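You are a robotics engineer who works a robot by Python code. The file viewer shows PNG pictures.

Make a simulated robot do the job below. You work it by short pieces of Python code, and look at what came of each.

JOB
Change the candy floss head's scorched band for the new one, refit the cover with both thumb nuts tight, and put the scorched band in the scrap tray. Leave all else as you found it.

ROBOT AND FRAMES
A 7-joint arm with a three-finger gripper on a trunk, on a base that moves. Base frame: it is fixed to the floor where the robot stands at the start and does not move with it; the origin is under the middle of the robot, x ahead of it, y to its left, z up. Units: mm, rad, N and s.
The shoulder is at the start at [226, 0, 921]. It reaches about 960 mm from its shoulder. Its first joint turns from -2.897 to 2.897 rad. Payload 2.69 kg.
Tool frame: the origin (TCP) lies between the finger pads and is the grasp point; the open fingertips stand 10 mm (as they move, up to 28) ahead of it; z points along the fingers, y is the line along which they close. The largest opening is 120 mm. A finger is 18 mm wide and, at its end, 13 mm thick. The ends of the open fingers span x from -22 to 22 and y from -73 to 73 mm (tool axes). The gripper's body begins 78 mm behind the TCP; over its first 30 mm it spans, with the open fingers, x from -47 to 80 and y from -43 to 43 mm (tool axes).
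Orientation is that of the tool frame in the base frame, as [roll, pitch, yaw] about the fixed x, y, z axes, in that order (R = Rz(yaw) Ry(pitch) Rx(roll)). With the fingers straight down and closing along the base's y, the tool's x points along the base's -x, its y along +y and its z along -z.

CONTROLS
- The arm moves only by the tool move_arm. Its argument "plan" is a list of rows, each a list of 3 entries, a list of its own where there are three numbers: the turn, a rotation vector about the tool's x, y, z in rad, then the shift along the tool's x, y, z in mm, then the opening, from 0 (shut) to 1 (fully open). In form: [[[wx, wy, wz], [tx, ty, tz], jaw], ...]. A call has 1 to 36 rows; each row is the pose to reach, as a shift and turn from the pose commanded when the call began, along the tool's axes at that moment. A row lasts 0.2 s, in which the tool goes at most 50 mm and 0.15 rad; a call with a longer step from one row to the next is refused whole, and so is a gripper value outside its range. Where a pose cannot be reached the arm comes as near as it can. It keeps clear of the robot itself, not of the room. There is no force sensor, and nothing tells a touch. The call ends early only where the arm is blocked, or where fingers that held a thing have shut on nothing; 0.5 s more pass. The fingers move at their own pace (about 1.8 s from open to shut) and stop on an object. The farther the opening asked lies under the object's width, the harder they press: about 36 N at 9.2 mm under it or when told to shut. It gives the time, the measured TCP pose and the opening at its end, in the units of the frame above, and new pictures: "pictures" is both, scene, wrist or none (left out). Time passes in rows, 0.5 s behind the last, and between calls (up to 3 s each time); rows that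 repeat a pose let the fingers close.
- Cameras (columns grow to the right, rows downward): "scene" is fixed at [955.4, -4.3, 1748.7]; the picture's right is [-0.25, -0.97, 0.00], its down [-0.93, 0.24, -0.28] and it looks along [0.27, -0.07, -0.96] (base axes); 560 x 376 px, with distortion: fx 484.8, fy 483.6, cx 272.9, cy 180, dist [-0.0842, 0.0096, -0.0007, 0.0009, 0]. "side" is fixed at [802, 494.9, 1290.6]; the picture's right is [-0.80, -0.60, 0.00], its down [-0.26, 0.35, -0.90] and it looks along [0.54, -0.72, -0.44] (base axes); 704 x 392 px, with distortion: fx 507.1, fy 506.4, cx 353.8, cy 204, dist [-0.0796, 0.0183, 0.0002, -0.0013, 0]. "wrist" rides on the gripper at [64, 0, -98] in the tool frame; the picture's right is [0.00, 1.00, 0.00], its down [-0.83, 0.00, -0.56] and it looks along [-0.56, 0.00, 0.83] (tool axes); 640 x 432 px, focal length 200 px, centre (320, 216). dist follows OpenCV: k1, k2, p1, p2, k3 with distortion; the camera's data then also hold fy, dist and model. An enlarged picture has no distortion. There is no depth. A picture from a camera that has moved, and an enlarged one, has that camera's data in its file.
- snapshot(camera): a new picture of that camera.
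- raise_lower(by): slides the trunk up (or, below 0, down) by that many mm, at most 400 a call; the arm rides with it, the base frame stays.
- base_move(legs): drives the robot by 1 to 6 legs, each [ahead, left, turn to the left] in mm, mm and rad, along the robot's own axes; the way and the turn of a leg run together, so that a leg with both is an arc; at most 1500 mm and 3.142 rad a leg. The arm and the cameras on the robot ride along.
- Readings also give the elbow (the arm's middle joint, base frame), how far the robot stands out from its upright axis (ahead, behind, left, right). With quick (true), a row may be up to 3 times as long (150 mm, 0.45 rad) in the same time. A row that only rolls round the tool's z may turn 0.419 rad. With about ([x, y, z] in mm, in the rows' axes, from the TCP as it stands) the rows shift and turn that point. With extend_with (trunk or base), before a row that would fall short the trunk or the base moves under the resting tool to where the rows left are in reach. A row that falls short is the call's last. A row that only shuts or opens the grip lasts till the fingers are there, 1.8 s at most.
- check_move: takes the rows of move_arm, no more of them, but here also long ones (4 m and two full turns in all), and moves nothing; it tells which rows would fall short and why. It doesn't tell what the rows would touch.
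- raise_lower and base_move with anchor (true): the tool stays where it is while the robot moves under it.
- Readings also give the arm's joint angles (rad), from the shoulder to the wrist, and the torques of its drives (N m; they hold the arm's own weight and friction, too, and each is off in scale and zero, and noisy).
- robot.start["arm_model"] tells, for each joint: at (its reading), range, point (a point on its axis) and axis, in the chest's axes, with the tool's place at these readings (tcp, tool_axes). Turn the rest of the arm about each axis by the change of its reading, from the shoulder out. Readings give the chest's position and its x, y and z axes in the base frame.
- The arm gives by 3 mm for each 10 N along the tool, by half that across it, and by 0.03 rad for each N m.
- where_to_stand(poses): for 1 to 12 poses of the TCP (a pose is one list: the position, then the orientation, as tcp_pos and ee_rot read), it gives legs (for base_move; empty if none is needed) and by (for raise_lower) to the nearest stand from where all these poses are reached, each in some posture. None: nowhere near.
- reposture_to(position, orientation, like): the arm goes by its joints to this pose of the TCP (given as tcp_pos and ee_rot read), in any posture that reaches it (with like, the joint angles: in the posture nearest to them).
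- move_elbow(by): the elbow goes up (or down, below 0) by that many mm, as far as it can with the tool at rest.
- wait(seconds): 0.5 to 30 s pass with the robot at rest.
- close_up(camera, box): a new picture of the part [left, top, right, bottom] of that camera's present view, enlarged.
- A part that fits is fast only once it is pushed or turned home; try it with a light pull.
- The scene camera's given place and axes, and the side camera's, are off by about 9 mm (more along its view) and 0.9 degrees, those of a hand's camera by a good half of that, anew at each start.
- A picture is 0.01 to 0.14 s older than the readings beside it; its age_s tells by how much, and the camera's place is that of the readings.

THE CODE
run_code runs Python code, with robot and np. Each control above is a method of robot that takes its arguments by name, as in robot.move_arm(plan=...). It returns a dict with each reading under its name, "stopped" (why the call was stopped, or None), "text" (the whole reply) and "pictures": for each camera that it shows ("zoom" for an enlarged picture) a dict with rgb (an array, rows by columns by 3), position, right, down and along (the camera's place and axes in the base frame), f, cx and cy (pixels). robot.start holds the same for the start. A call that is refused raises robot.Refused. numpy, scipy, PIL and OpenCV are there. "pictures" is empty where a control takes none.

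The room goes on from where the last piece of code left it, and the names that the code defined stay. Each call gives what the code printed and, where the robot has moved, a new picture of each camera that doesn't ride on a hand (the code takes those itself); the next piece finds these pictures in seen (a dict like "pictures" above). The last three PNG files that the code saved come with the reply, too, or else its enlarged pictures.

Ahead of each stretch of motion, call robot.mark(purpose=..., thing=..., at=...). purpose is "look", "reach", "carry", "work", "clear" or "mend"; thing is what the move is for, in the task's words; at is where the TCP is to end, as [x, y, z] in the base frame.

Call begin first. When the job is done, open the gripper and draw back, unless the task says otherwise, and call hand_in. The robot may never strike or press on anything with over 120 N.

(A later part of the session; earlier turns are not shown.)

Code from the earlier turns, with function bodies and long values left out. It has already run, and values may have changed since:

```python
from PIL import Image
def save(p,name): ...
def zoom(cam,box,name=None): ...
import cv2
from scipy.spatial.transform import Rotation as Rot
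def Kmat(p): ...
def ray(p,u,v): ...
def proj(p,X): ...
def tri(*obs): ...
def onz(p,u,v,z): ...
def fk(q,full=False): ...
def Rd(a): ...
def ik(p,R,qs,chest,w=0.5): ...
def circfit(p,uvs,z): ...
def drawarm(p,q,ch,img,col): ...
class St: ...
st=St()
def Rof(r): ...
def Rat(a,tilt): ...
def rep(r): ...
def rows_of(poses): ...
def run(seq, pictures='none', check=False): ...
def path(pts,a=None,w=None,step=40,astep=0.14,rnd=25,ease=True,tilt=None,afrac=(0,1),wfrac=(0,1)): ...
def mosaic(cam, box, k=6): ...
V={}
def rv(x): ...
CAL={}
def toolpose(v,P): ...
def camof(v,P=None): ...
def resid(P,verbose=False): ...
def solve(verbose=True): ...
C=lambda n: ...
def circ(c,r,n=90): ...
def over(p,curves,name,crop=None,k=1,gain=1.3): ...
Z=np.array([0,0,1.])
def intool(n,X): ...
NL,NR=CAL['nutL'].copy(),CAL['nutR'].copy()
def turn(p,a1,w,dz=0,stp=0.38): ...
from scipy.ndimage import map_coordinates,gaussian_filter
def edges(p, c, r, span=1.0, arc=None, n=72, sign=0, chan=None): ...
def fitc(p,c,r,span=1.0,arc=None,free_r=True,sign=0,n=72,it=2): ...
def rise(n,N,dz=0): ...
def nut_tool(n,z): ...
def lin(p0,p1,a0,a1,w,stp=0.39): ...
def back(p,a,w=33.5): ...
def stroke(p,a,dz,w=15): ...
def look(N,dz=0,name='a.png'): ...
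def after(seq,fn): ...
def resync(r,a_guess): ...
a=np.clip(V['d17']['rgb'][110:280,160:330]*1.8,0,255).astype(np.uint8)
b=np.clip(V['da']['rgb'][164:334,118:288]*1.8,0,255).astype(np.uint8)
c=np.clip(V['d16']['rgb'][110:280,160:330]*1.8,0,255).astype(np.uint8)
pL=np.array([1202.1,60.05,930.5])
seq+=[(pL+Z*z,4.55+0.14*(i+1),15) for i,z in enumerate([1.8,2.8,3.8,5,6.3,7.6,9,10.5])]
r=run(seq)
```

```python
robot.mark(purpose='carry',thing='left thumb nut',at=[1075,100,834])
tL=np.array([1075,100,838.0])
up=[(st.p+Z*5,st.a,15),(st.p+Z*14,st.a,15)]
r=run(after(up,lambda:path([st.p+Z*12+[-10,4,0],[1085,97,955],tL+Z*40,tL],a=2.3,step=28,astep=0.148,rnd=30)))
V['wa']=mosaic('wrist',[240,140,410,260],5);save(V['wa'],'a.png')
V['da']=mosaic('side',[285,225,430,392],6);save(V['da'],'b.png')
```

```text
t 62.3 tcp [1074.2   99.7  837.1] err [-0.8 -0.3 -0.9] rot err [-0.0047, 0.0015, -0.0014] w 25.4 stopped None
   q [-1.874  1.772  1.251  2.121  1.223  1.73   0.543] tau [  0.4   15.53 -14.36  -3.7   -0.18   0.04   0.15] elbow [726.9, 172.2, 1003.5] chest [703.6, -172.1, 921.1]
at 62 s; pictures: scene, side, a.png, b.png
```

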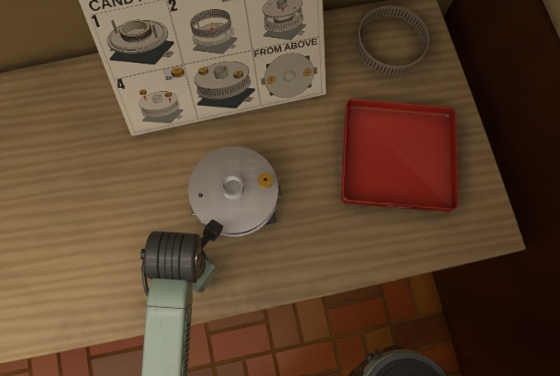

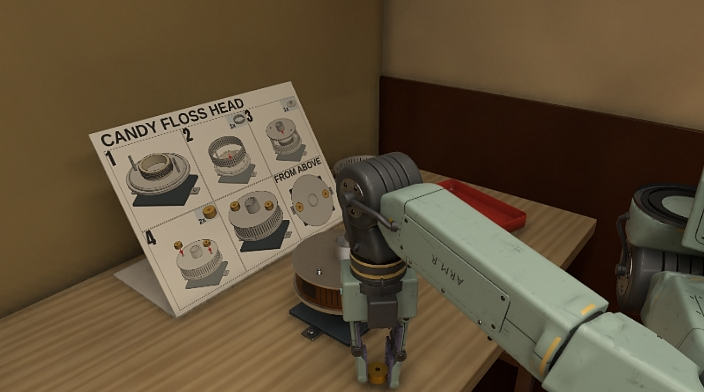

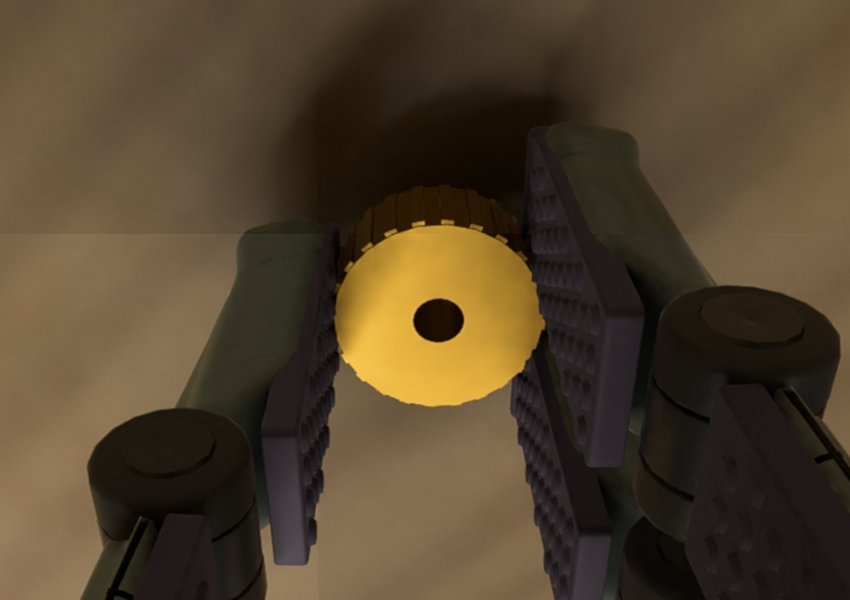

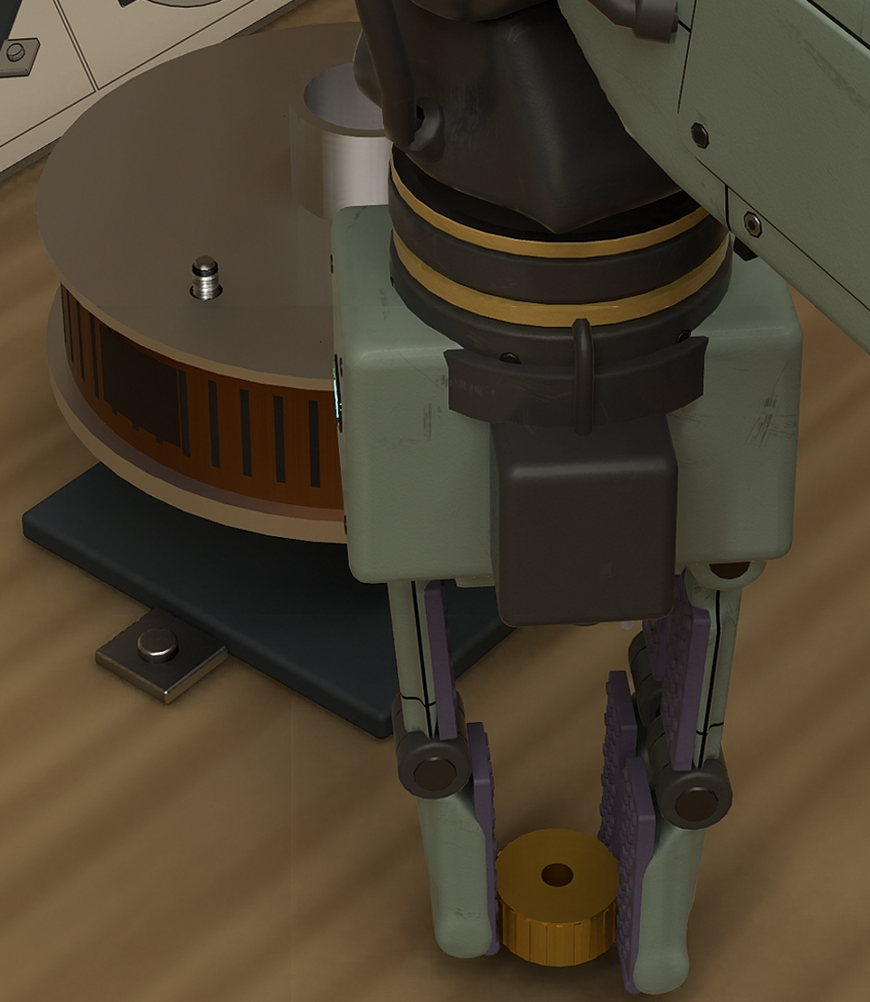

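```python
X0=tri((C('wa'),438.5,320),(C('da'),557,875));print(X0)
r=run([(st.p-Z*3,st.a,15),(st.p-Z*5,st.a,15)])
V['wb']=mosaic('wrist',[278,165,373,229],6);save(V['wb'],'a.png')
V['db']=mosaic('side',[340,335,420,392],6);save(V['db'],'b.png')
print(rise('da',X0[0],0),rise('db',X0[0],-3.7))
```

```text
(array([1074.338,   98.829,  821.752]), [0.23, 0.23])
t 62.9 tcp [1074.7   99.9  832.4] err [-0.3 -0.1 -0.6] rot err [-0.0012, 0.0006, 0.0036] w 25.4 stopped None
   q [-1.878  1.766  1.258  2.128  1.232  1.724  0.539] tau [  0.08  15.54 -14.47  -3.3   -0.09  -0.08   0.14] elbow [725.4, 171.1, 1002.6] chest [703.7, -172.1, 921.0]
(array([0.21, 0.14, 0.14]), np.float64(3.331), 0.018, 72) (array([-0.25, -0.17, -3.67]), np.float64(3.33), 0.015, 72)
at 63 s; pictures: scene, side, a.png, b.png
```

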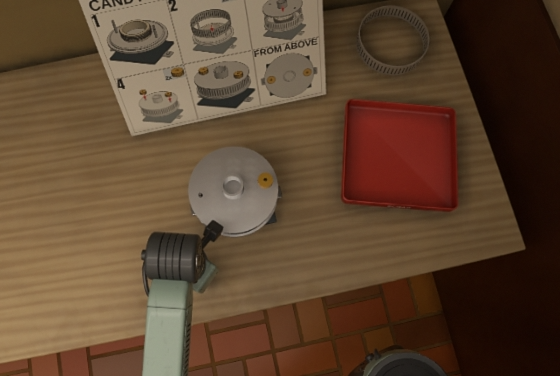

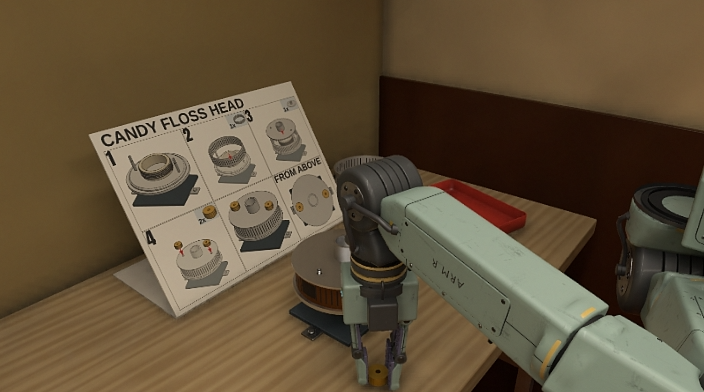

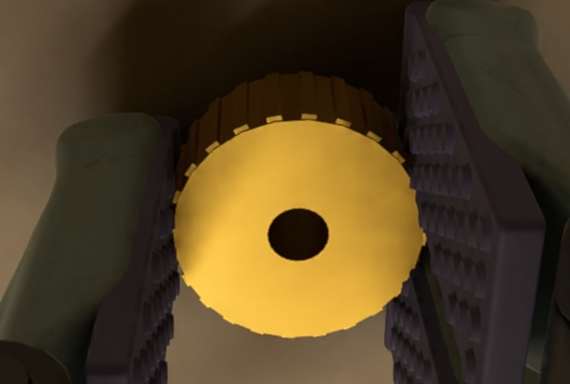

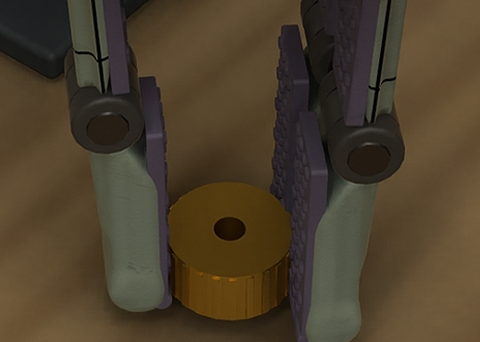

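```python
robot.mark(purpose='clear',thing='left thumb nut',at=[1075,100,850])
p=st.p-Z*0.8
r=run([(p,st.a,15),(p,st.a,35),(p+Z*8,st.a,35),(p+Z*22,st.a,35)])
V['wc']=mosaic('wrist',[278,150,373,214],6)
V['dc']=mosaic('side',[340,335,420,392],6);save(V['dc'],'b.png');print(rise('dc',X0[0],-3.9))
robot.mark(purpose='reach',thing='right thumb nut',at=[1198.4,-59.7,927])
pR=np.array([NR[0]+0.4,NR[1]+0.1,927.3])
seq=path([[1078,97,968],[1150,-45,972],pR+Z*42,pR+Z*18],a=-0.42,step=28,astep=0.148,rnd=35)
print(run(seq,check=True))
r=run(seq)
V['wd']=mosaic('wrist',[278,150,373,214],6);save(V['wd'],'a.png');print(nut_tool('wd',NR[2]))
```

```text
t 64.4 tcp [1074.7  100.1  854.4] err [-0.3  0.1  0.2] rot err [-0.0026, 0.0021, 0.0036] w 35.4 stopped None
   q [-1.874  1.791  1.222  2.101  1.194  1.751  0.546] tau [ -0.41  15.65 -14.34  -3.36  -0.2    0.09   0.23] elbow [731.8, 172.5, 1014.0] chest [703.6, -172.1, 921.0]
(array([-0.06, -0.04, -4.73]), np.float64(3.311), 0.009, 72)
every row is in reach
t 68.6 tcp [1198.5  -59.7  945.3] err [-0.336 -0.116  0.   ] rot err [-0.003, 0.0001, -0.0026] w 35.4 stopped None
   q [-1.283  1.895  1.101  1.866  1.1    1.89   2.829] tau [ -0.78  16.18 -14.38  -3.82  -0.15  -0.07   0.21] elbow [929.4, 142.4, 1050.1] chest [703.2, -172.1, 920.1]
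Traceback (most recent call last):
  File "code30", line 12, in <module>
    V['wd']=mosaic('wrist',[278,150,373,214],6);save(V['wd'],'a.png');print(nut_tool('wd',NR[2]))
                                                                            ~~~~~~~~^^^^^^^^^^^^
  File "code18", line 35, in nut_tool
    c,r,e,k=fitc(p,onz(p,x0+i,y0+j,z),3.25,1.5,sign=1)
            ~~~~^^^^^^^^^^^^^^^^^^^^^^^^^^^^^^^^^^^^^^
  File "code18", line 23, in fitc
    s=least_squares(lambda x:np.linalg.norm(P-x[:2],axis=1)-(x[2] if free_r else r),[c[0],c[1],r],loss='cauchy',f_scale=0.08)
ValueError: Residuals are not finite in the initial point.
at 69 s; pictures: scene, side, b.png, a.png
```

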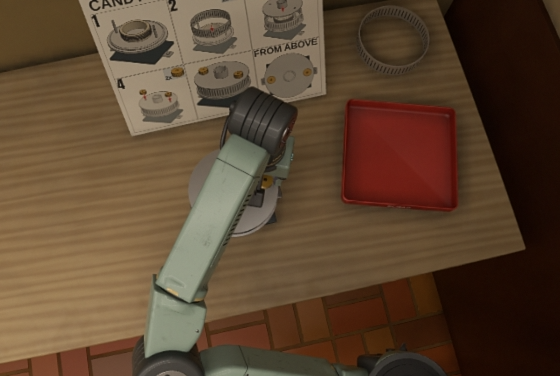

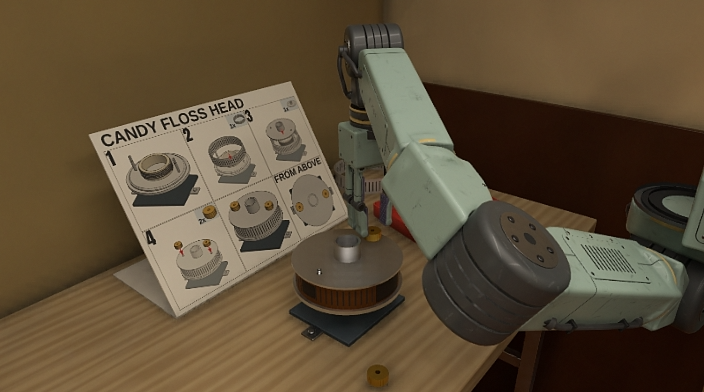

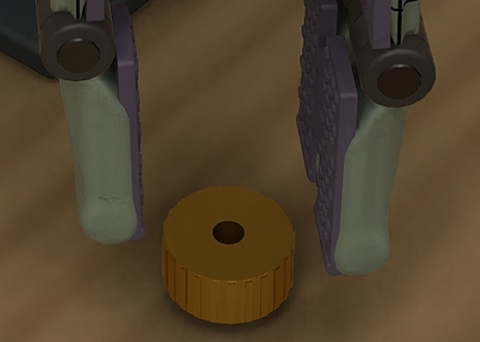

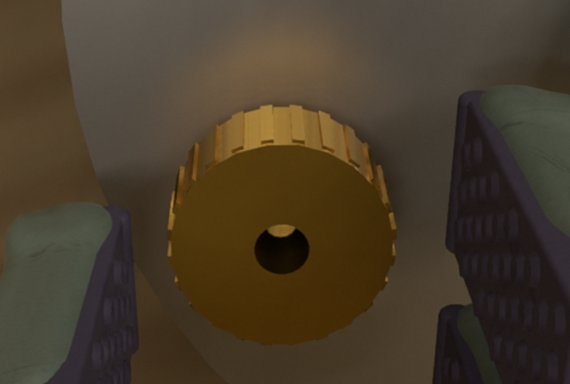

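```python
_edges=edges
def edges(*a,**k):
    with np.errstate(all='ignore'): E=_edges(*a,**k)
    return E[np.isfinite(E).all(1)&(E[:,2]>0)]
def hole_search(p,c,r=3.3,rng=3.0,stp=0.2):
    im=np.asarray(p['rgb'],float).sum(2);im=np.log(gaussian_filter(im,1)+30);t=np.linspace(0,2*np.pi,40,endpoint=False);best=(-1,None)
    e=np.c_[np.cos(t),np.sin(t),0*t]
    for dx in np.arange(-rng,rng+.01,stp):
        for dy in np.arange(-rng,rng+.01,stp):
            cc=c+[dx,dy,0];uv=proj(p,np.r_[cc+e*(r+.3),cc+e*(r-.3)]);g=map_coordinates(im,[uv[:,1],uv[:,0]],order=1,mode='nearest')
            s=np.minimum(np.abs(g[:40]-g[40:]),0.25).sum()
            if s>best[0]: best=(s,cc)
    return best[1]
def nut_tool(n,z):
    p=C(n);tp,R=toolpose(V[n],CAL);c=tp+R@[0,0,tp[2]-z];c[2]=z
    c,r,e,k=fitc(p,hole_search(p,c),3.3,0.6)
    return intool(n,c),r,proj(p,c)[0],k,c
nt=nut_tool('wd',NR[2]);print(nt)
off=(V['wd']['R']@(nt[0]*[1,1,0]));print('offset base',off)
assert np.linalg.norm(off)<2
pR=np.r_[st.p[:2]+0.8*off[:2],926.8]
r=run([(pR+Z*10,st.a,35),(pR+Z*3,st.a,35),(pR,st.a,35)])
robot.mark(purpose='work',thing='right thumb nut',at=pR.tolist())
r=run([(pR,st.a,15),(pR,st.a+0.15,15)]+lin(pR,pR+Z*0.8,st.a+0.15,5.35,15))
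h=look(NR,0.9)
```

```text
(array([-0.005, -0.733, 34.473]), np.float64(3.303), array([281.38 , 249.332]), 72, array([1198.202,  -60.544,  910.831]))
offset base [-0.296 -0.671  0.003]
t 69.7 tcp [1197.4  -60.4  926.9] err [-1.2   -0.279  0.1  ] rot err [-0.002, -0.0026, 0.0024] w 35.4 stopped None
   q [-1.288  1.869  1.124  1.902  1.122  1.866  2.813] tau [ -0.04  16.19 -14.04  -3.66  -0.02  -0.06   0.19] elbow [925.0, 144.2, 1040.9] chest [703.2, -172.1, 920.1]
t 74.2 tcp [1198.4  -60.7  926.8] err [-0.2   -0.579 -0.8  ] rot err [0.0016, 0.0005, 0.0046] w 25.3 stopped None
   q [-1.361  2.035  1.225  1.901  1.014  1.712 -2.869] tau [ -0.8   15.1  -13.77  -4.7    0.14  -0.03   0.15] elbow [900.8, 129.2, 1094.0] chest [703.3, -171.3, 921.0]
d20 rise (array([-0.01, -0.01,  1.1 ]), np.float64(3.315), 0.027, 72)
w20 (array([ 0.7  , -0.272, 14.869]), np.float64(3.275), array([290.008, 235.997]), 65, array([1197.756,  -60.308,  911.931]))
at 74 s; pictures: scene, side, a.png
```

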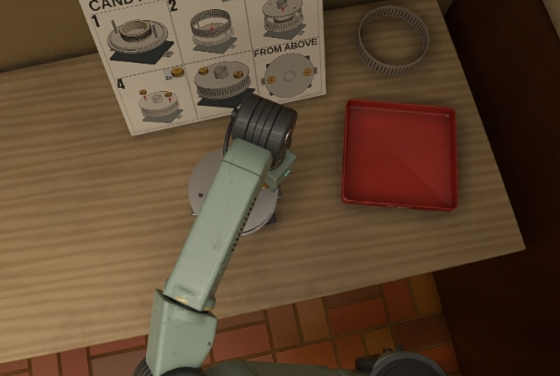

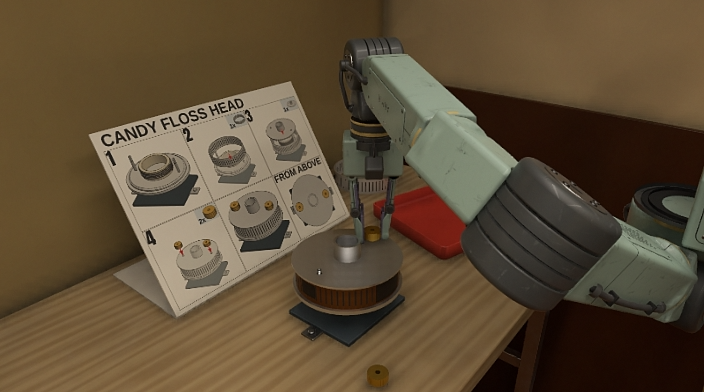

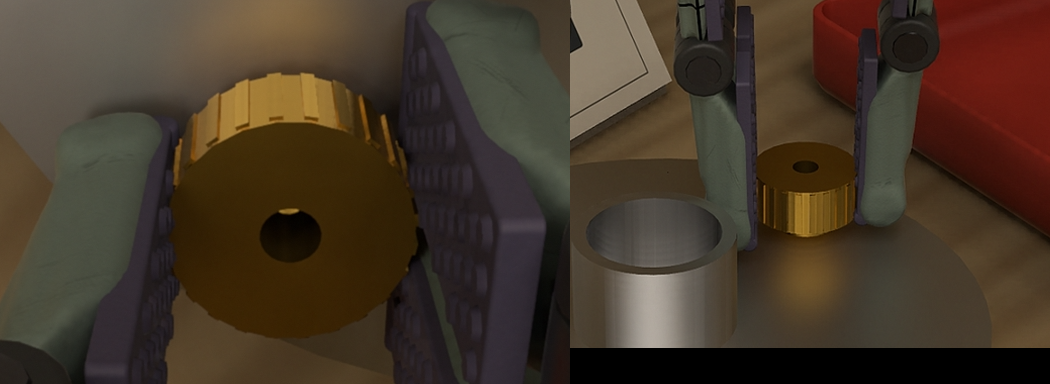

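```python
for k in range(3):
    p=np.r_[pR[:2],926.9+h]
    r=back(p,-0.42)
    r=stroke(p,5.35,0.92+0.5);h2=look(NR,h+0.92)
    ok=abs(h2-h-0.92)<0.15;h=h2
    if not ok or r['stopped']: break
```

```text
t 78.2 tcp [1198.5  -61.   927.1] err [-0.1   -0.879 -0.9  ] rot err [0.0019, 0.0011, -0.0056] w 33.7 stopped None
   q [-1.288  1.876  1.127  1.899  1.119  1.864  2.826] tau [  0.33  15.64 -14.17  -3.94  -0.09   0.09   0.16] elbow [926.8, 146.3, 1041.2] chest [703.2, -171.3, 920.8]
t 82.4 tcp [1197.   -59.4  928.2] err [-1.6    0.721 -1.22 ] rot err [0.0046, -0.0001, 0.0016] w 25.7 stopped None
   q [-1.353  2.014  1.21   1.901  1.03   1.737 -2.88 ] tau [  0.11  15.11 -14.96  -6.42   0.19  -0.77   0.1 ] elbow [902.3, 135.5, 1086.8] chest [703.1, -171.3, 920.9]
d21 rise (array([0.  , 0.  , 2.01]), np.float64(3.313), 0.028, 68)
w21 (array([-0.06 ,  0.443, 15.36 ]), np.float64(3.292), array([296.444, 239.777]), 72, array([1197.393,  -59.145,  912.841]))
t 86.5 tcp [1197.6  -61.3  928.7] err [-1.    -1.179 -0.21 ] rot err [0.0023, 0.0021, -0.0016] w 33.7 stopped None
   q [-1.281  1.866  1.122  1.899  1.126  1.876  2.813] tau [ -0.62  16.46 -14.09  -3.2    0.01  -0.12   0.14] elbow [929.8, 144.5, 1040.4] chest [703.1, -171.3, 921.4]
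t 91.3 tcp [1197.4  -60.4  928.6] err [-1.2   -0.279 -1.73 ] rot err [-0.0009, 0.0023, 0.0036] w 25.3 stopped None
   q [-1.356  2.023  1.216  1.899  1.019  1.726 -2.876] tau [ -1.47  16.03 -15.97  -7.21   0.81   0.17   0.24] elbow [902.1, 136.4, 1089.8] chest [703.8, -170.8, 921.6]
d22 rise (array([0.  , 0.  , 2.92]), np.float64(3.324), 0.031, 71)
w22 (array([ 0.294,  0.445, 14.847]), np.float64(3.294), array([296.671, 239.337]), 72, array([1197.547,  -59.942,  913.751]))
t 95.4 tcp [1198.2  -61.3  929.6] err [-0.4   -1.179 -0.22 ] rot err [0.0027, 0.003, -0.0016] w 33.2 stopped None
   q [-1.281  1.866  1.119  1.895  1.124  1.88   2.813] tau [  0.15  16.58 -14.81  -3.74  -0.14   0.1    0.21] elbow [932.9, 145.0, 1038.4] chest [703.7, -170.7, 921.3]
t 99.4 tcp [1197.5  -59.7  930.9] err [-1.1    0.421 -0.34 ] rot err [0.0024, -0.0005, 0.0006] w 25.1 stopped None
   q [-1.347  2.011  1.206  1.895  1.031  1.744 -2.882] tau [  0.05  15.72 -15.02  -5.46  -0.18   0.15   0.25] elbow [905.5, 137.6, 1086.4] chest [703.7, -170.8, 921.8]
d23 rise (array([-0.01, -0.01,  3.85]), np.float64(3.326), 0.04, 70)
w23 (array([ 0.322, -0.251, 16.219]), np.float64(3.293), array([289.8  , 232.729]), 72, array([1197.114,  -59.585,  914.681]))
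at 99 s; pictures: scene, side, a.png
```

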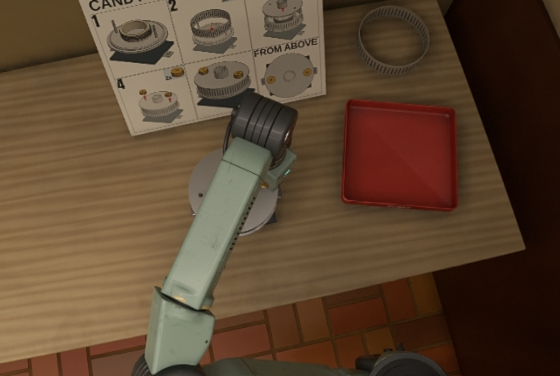

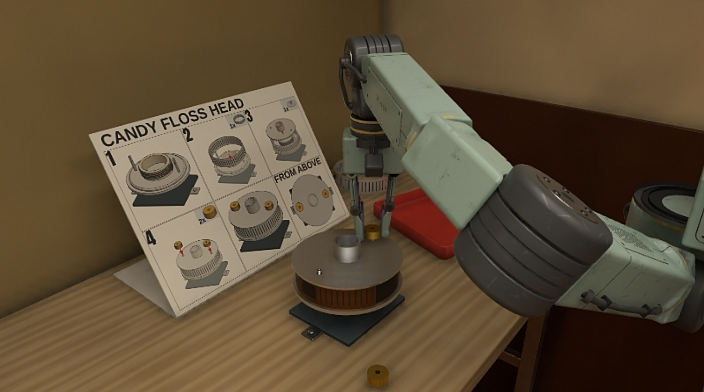

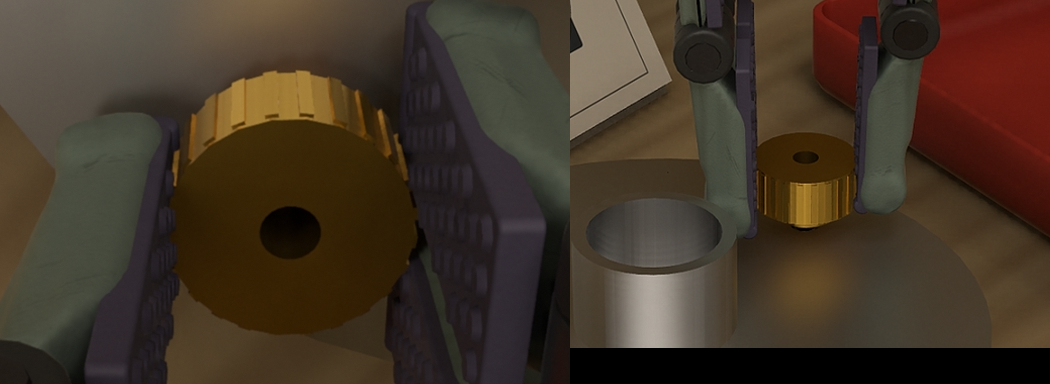

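```python
p=np.array([1198.6,-59.8,930.4])
r=back(p,1.0)
seq=[(p,1.0,15)]+lin(p,p+Z*1.2,1.0,4.23,15)+[(p+Z*z,4.23+0.14*(i+1),15) for i,z in enumerate([2,3,4,5.2,6.5,8,9.5,11.5])]
r=run(seq);h=look(NR,14.5)
```

```text
t 103.3 tcp [1198.5  -59.   930.6] err [-0.1  0.8  0.2] rot err [-0.0017, 0.0017, -0.0044] w 33.7 stopped None
   q [-1.304  1.908  1.143  1.894  1.096  1.838  1.422] tau [ -0.43  16.21 -14.22  -3.77  -0.04   0.     0.14] elbow [920.5, 146.0, 1054.7] chest [703.6, -170.7, 921.1]
t 108.0 tcp [1198.2  -59.8  941.3] err [-0.4  0.  -0.6] rot err [0.0021, -0.0019, -0.0024] w 25.9 stopped None
   q [-1.34   2.011  1.18   1.874  1.023  1.773 -2.88 ] tau [  0.45  15.7  -14.27  -5.33   0.07   0.02   0.24] elbow [907.3, 134.2, 1084.9] chest [702.9, -171.1, 922.2]
d24 rise (array([ 0.16,  0.12, 16.49]), np.float64(3.362), 0.055, 69)
w24 (array([ 0.993,  0.516, 13.979]), np.float64(3.34), array([297.71 , 237.782]), 72, array([1198.052,  -58.692,  927.321]))
at 108 s; pictures: scene, side, a.png
```

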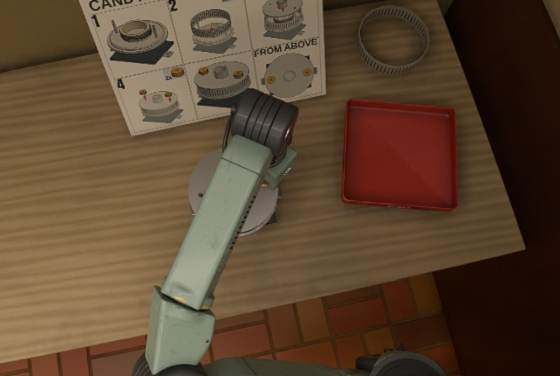

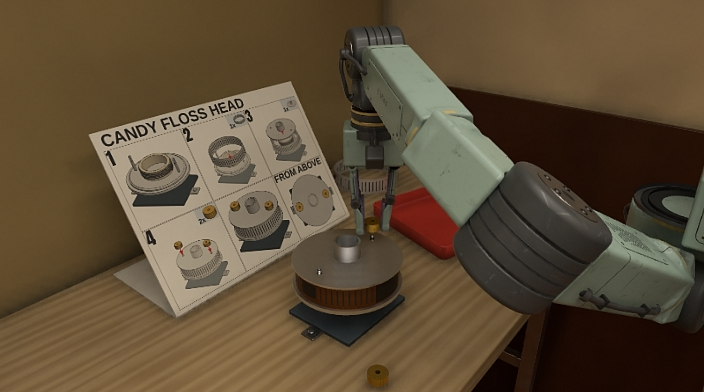

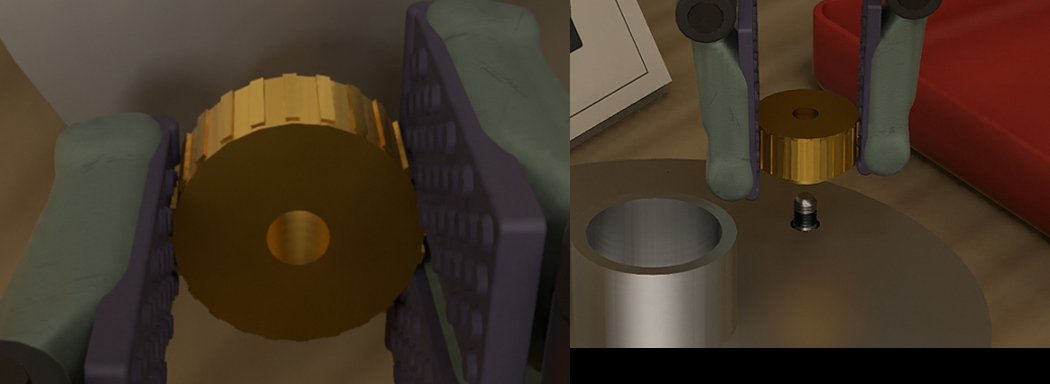

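```python
tR=np.array([1066,-45,831.6])
robot.mark(purpose='carry',thing='right thumb nut',at=tR.tolist())
seq=path([st.p+Z*16,[1072,-46,955],tR+Z*40,tR+Z*8],a=4.75,step=32,astep=0.148,rnd=30,afrac=(0.2,1))+[(tR+Z*2.5,4.75,15),(tR,4.75,15)]
print(run(seq,check=True))
r=run(seq)
V['we']=mosaic('wrist',[278,165,373,229],6);save(V['we'],'a.png')
V['se']=mosaic('scene',[180,138,290,242],6);save(V['se'],'b.png')
V['de']=mosaic('side',[285,222,410,325],6);save(V['de'],'c.png')
```

```text
every row is in reach
t 110.9 tcp [1065.3  -46.2  830.6] err [-0.7 -1.2 -1. ] rot err [-0.0001, 0.0015, -0.0014] w 25.9 stopped None
   q [-1.705  1.787  1.154  2.405  1.114  1.677 -2.374] tau [ -0.34  12.67 -12.34  -4.32   0.01  -0.17   0.16] elbow [782.7, 178.9, 1011.2] chest [702.9, -171.2, 922.3]
at 111 s; pictures: scene, side, a.png, b.png, c.png
```

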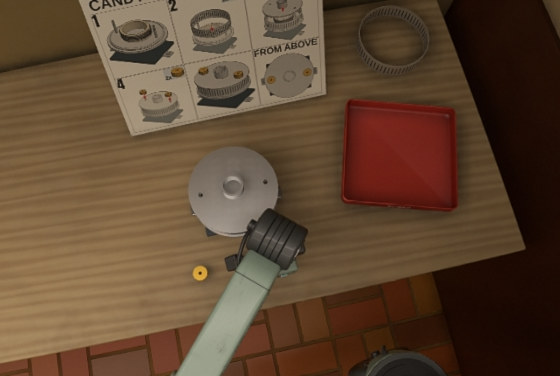

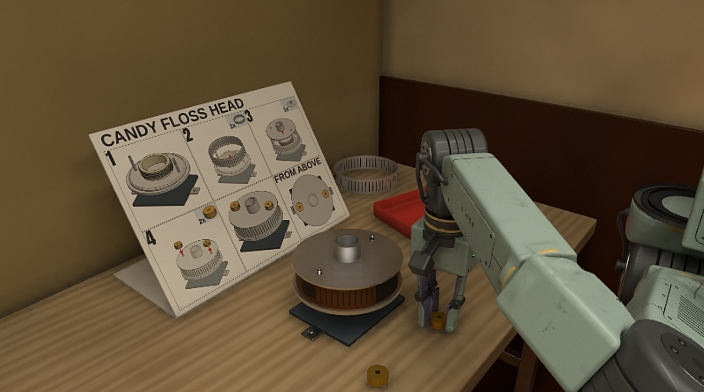

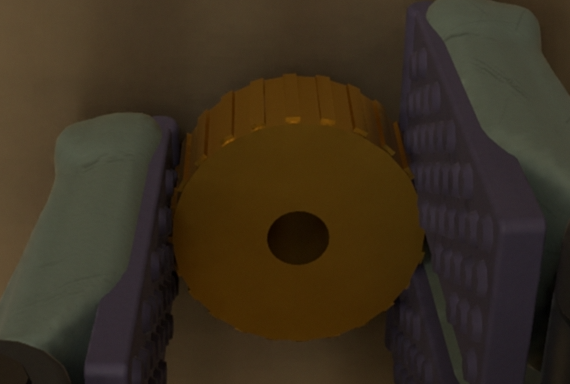

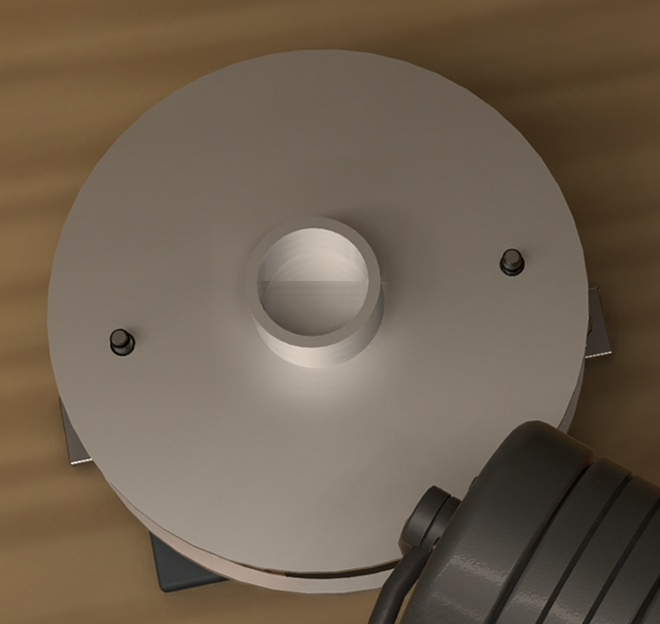

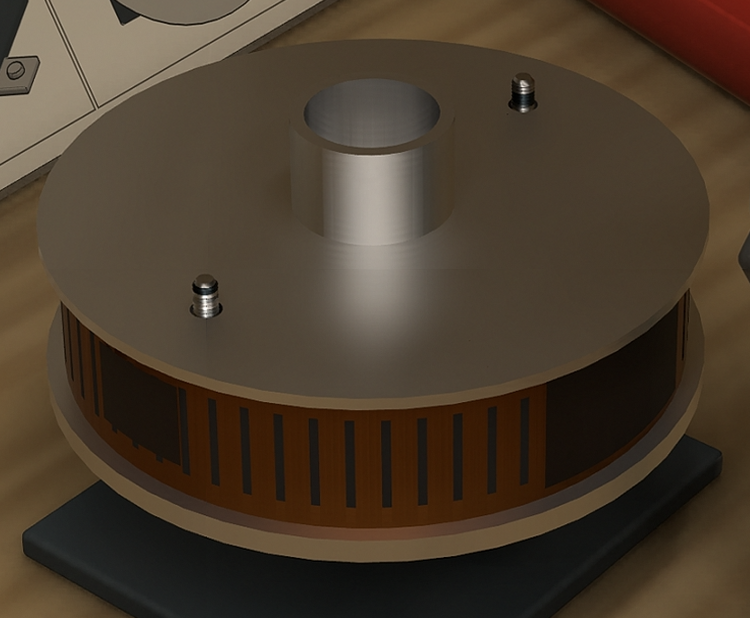

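```python
H=(NL+NR)/2
for z in (894.7,895.2): print(z,fitc(C('de'),[*H[:2],z],81,1.5),fitc(C('se'),[*H[:2],z],81,1.5,arc=(-1.7,1.7)))
print('stud tops',tri((C('de'),205,278),(C('se'),120.5,336.5)),tri((C('de'),523,76),(C('se'),511.5,256.5)))
print('holes',fitc(C('se'),[*NL[:2],895],3.7,0.8,arc=(1.5,4.7),sign=1),fitc(C('se'),[*NR[:2],895],3.7,0.8,arc=(1.5,4.7),sign=1))
aC=1.5*np.pi-np.arctan2(NL[0]-NR[0],NL[1]-NR[1]);print(aC)
robot.mark(purpose='clear',thing='right thumb nut',at=[1066,-45,855])
p=st.p.copy()
r=run([(p,st.a,36),(p+Z*8,st.a,36),(p+Z*24,st.a,36)])
V['wf']=mosaic('wrist',[278,150,373,214],6);print(nut_tool('wf',817))
pC=np.array([H[0]+0.3,H[1],926.5])
robot.mark(purpose='reach',thing='cover',at=pC.tolist())
r=run(path([[1068,-44,972],pC+Z*46,pC],a=aC,w=52,step=32,rnd=30))
V['wg']=mosaic('wrist',[200,50,450,280],5);save(V['wg'],'a.png')
V['dg']=mosaic('side',[285,200,410,325],6);save(V['dg'],'b.png')
c=fitc(C('wg'),CAL['neck'],16,2.0);print(c,intool('wg',c[0]))
```

```text
894.7 (array([1200.472,   -0.046,  894.7  ]), np.float64(81.782), 0.112, 59) (array([1200.345,    0.355,  894.7  ]), np.float64(81.746), 0.036, 72)
895.2 (array([1199.973,    0.58 ,  895.2  ]), np.float64(81.68), 0.112, 58) (array([1200.207,    0.351,  895.2  ]), np.float64(81.698), 0.036, 72)
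stud tops (array([1202.268,   59.678,  902.88 ]), [0.03, 0.03]) (array([1198.341,  -59.459,  903.394]), [0.11, 0.11])
holes (array([1202.183,   60.218,  895.   ]), np.float64(3.746), 0.015, 72) (array([1198.514,  -59.444,  895.   ]), np.float64(3.762), 0.016, 72)
4.68168743119393
t 112.3 tcp [1064.9  -45.5  854.2] err [-1.1 -0.5 -1.4] rot err [0.0, -0.0005, -0.0014] w 35.7 stopped None
   q [-1.707  1.815  1.094  2.374  1.054  1.705 -2.363] tau [  0.23  12.42 -11.26  -4.7   -0.06  -0.02   0.28] elbow [784.9, 177.6, 1026.2] chest [702.7, -171.2, 922.4]
(array([ 1.078,  1.447, 37.199]), np.float64(3.263), array([298.765, 231.177]), 72, array([1066.325,  -44.445,  817.   ]))
t 115.2 tcp [1198.9   -0.5  926.4] err [-1.676 -0.71  -0.1  ] rot err [-0.0019, 0.0027, -0.0001] w 51.6 stopped None
   q [-1.4    1.913  1.185  1.833  1.121  1.829 -2.093] tau [ -0.03  16.33 -14.56  -3.61   0.06  -0.13   0.21] elbow [891.3, 155.3, 1057.5] chest [703.5, -171.8, 922.6]
(array([1199.836,   -0.138,  919.633]), np.float64(16.442), 0.016, 71) [0.418 0.942 6.763]
at 115 s; pictures: scene, side, a.png, b.png
```

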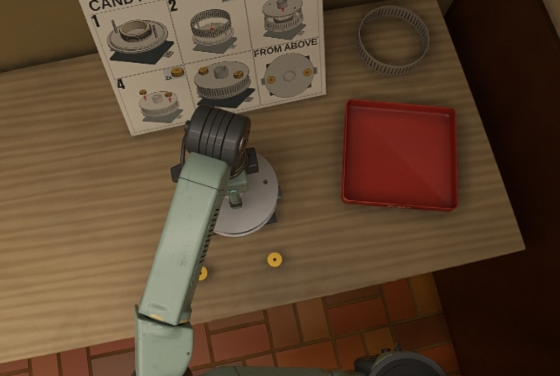

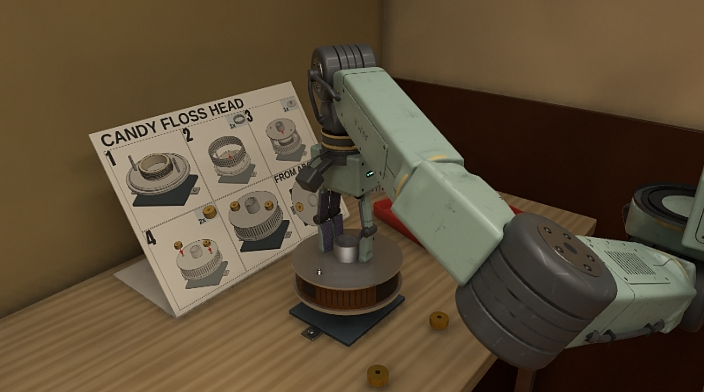

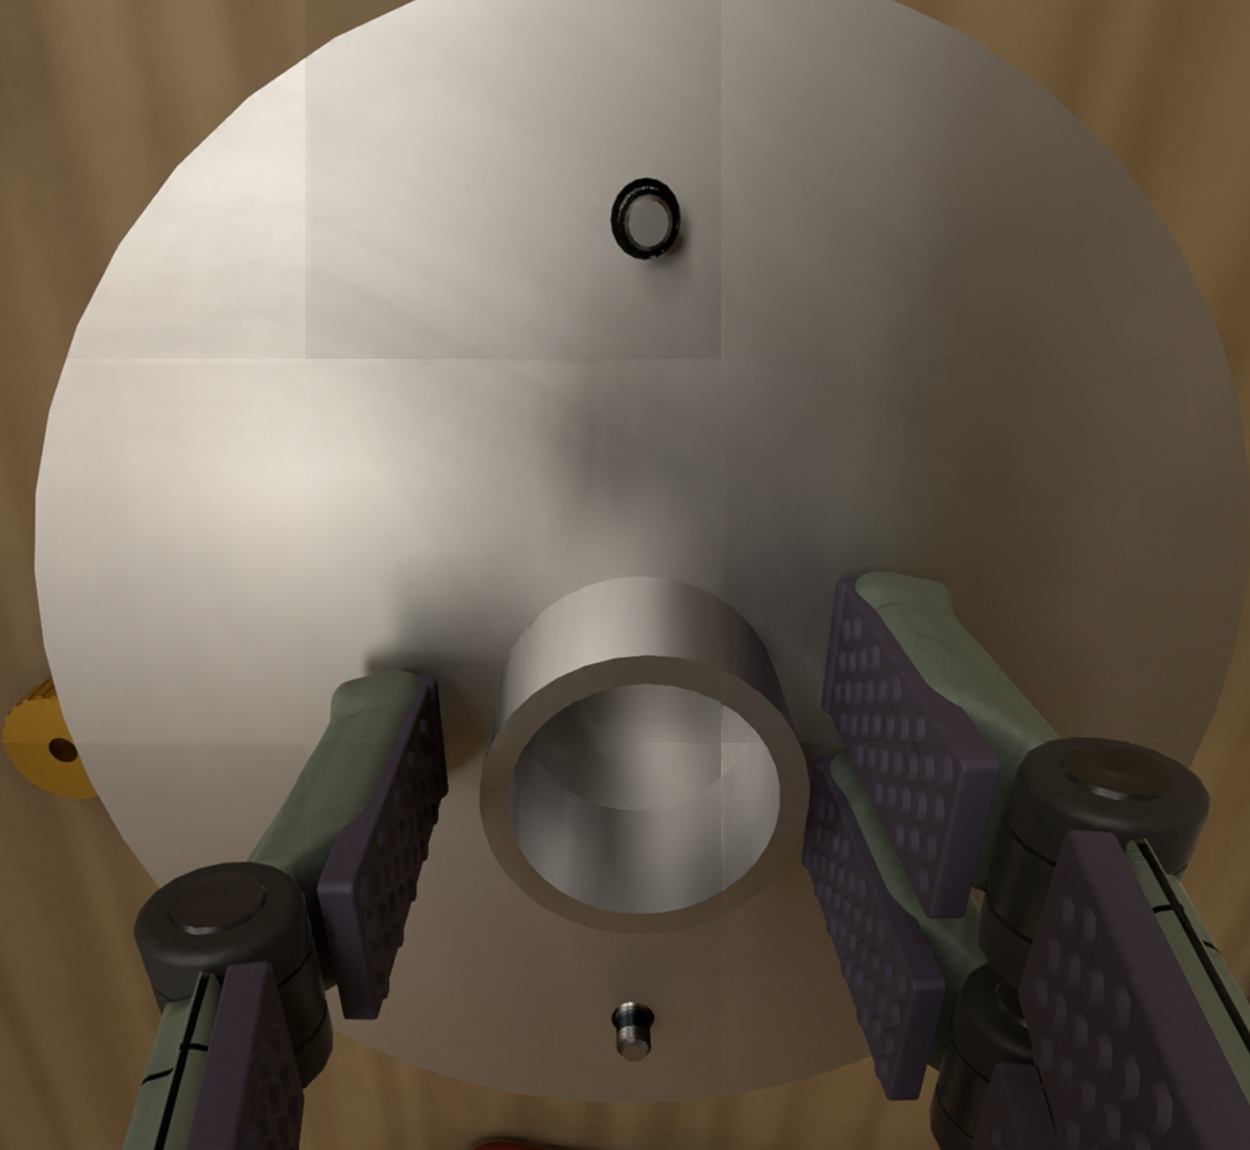

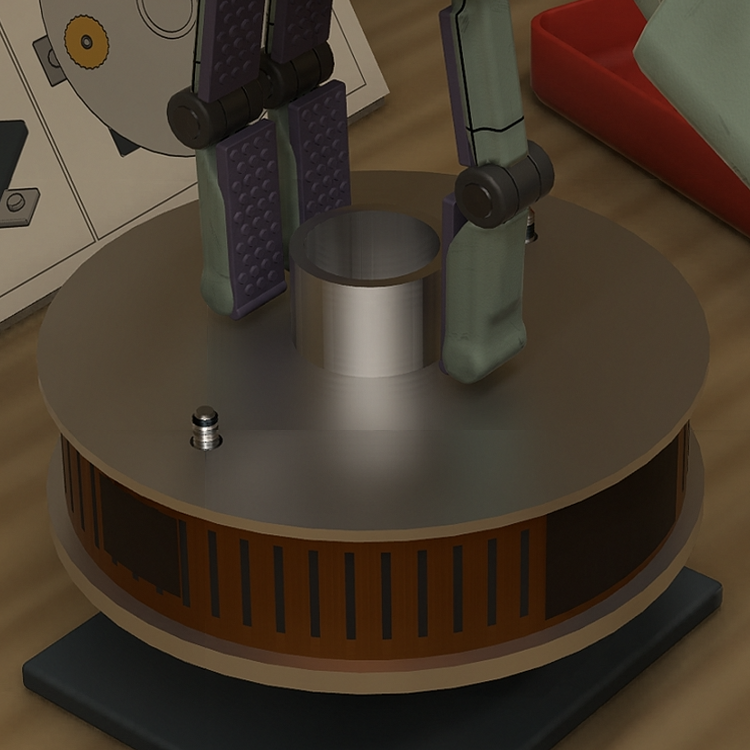

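```python
st.p=st.p+[-0.9,-0.4,-0.4]
pC=np.array([H[0]+0.2,H[1],926.1])
robot.mark(purpose='carry',thing='cover',at=[1205,215,836])
r=run([(pC,aC,52),(pC,aC,28)])
V['wh']=mosaic('wrist',[278,60,373,270],6)
r=run([(pC+Z*z,aC,28) for z in (2,5,9,14,20)])
V['wi']=mosaic('wrist',[278,60,373,270],6);Image.fromarray(np.hstack([V['wh']['rgb'],V['wi']['rgb']])).save('a.png')
V['di']=mosaic('side',[285,200,410,325],6);save(V['di'],'b.png')
```

```text
t 116.3 tcp [1200.5   -0.9  926.3] err [ 0.024 -1.11   0.2  ] rot err [-0.0019, 0.0027, -0.0001] w 37.7 stopped None
   q [-1.396  1.913  1.189  1.829  1.122  1.829 -2.093] tau [ -0.45  16.8  -14.41  -3.03   0.11  -0.13   0.09] elbow [889.8, 152.6, 1057.6] chest [703.5, -171.8, 922.5]
t 117.6 tcp [1200.     0.1  945.5] err [-0.476 -0.11  -0.6  ] rot err [-0.0039, 0.0028, -0.0001] w 37.7 stopped None
   q [-1.389  1.941  1.164  1.789  1.098  1.857 -2.079] tau [ -0.11  17.22 -15.05  -4.06  -0.08   0.01   0.2 ] elbow [892.6, 151.5, 1066.4] chest [703.6, -171.8, 922.5]
at 118 s; pictures: scene, side, a.png, b.png
```

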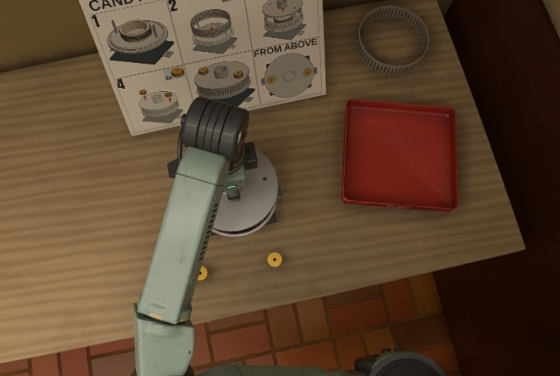

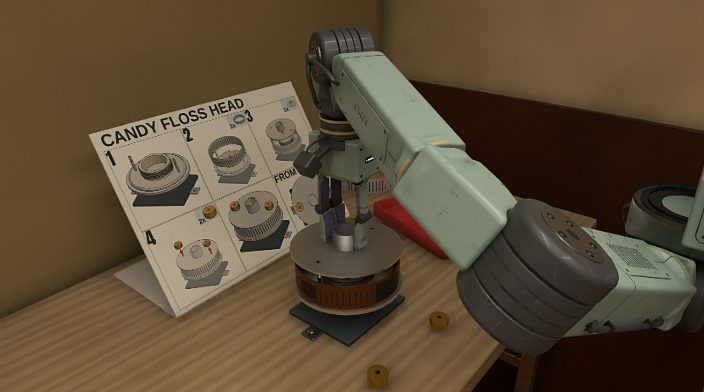

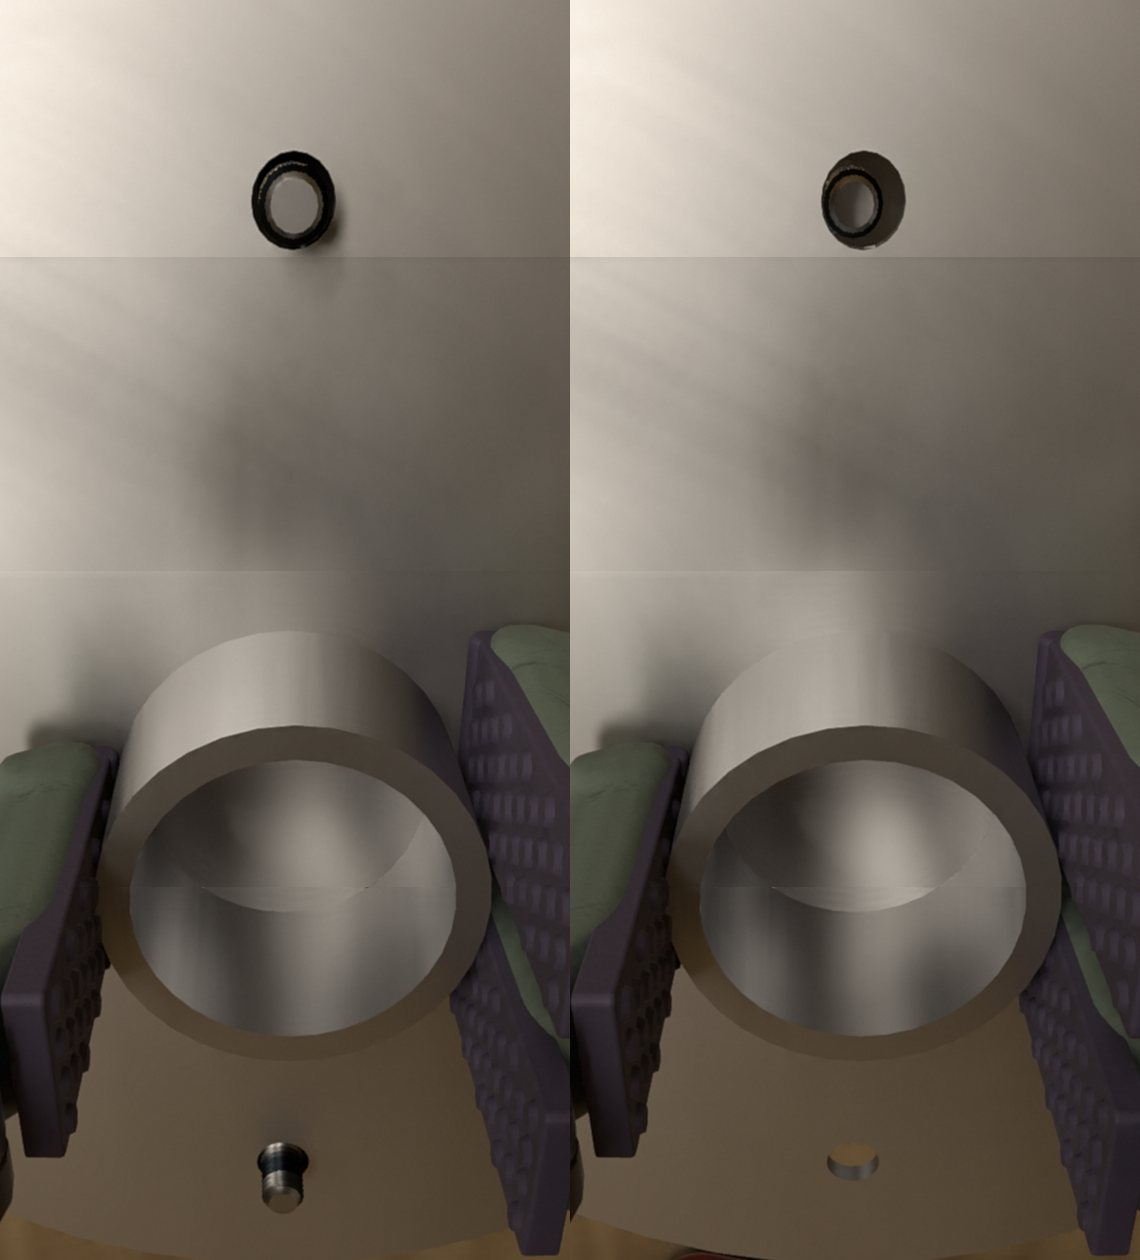

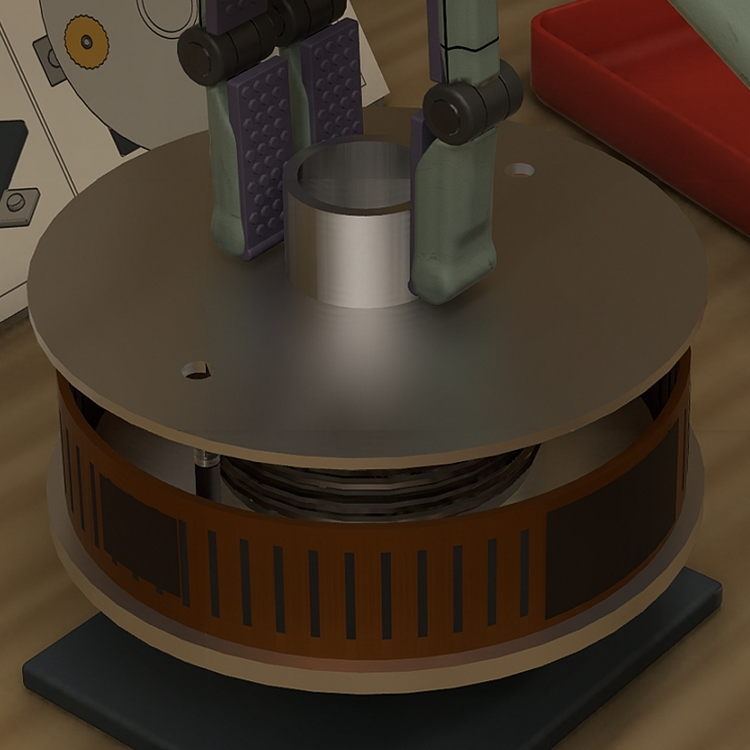

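```python
tC=np.array([1205,212,835.3])
seq=path([st.p+Z*14,[1205,212,958],tC+Z*12],step=36,rnd=30)+[(tC+Z*4,aC,28),(tC,aC,28)]
print(run(seq,check=True))
r=run(seq)
V['wj']=mosaic('wrist',[278,60,373,124],6)
V['dj']=mosaic('side',[130,280,400,392],4);save(V['dj'],'a.png')
V['sj']=mosaic('scene',[180,138,290,242],6);save(V['sj'],'b.png')
save(V['wj'],'c.png')
```

```text
every row is in reach
t 120.7 tcp [1206.   212.9  834.1] err [ 1.   0.9 -1.2] rot err [-0.0039, 0.0028, -0.0001] w 37.7 stopped None
   q [-1.524  1.777  1.41   1.494  1.37   1.747 -1.539] tau [ -0.42  22.43 -16.82  -1.5   -0.02  -0.08   0.19] elbow [856.1, 178.0, 1000.0] chest [703.6, -171.7, 922.6]
at 121 s; pictures: scene, side, a.png, b.png, c.png
```

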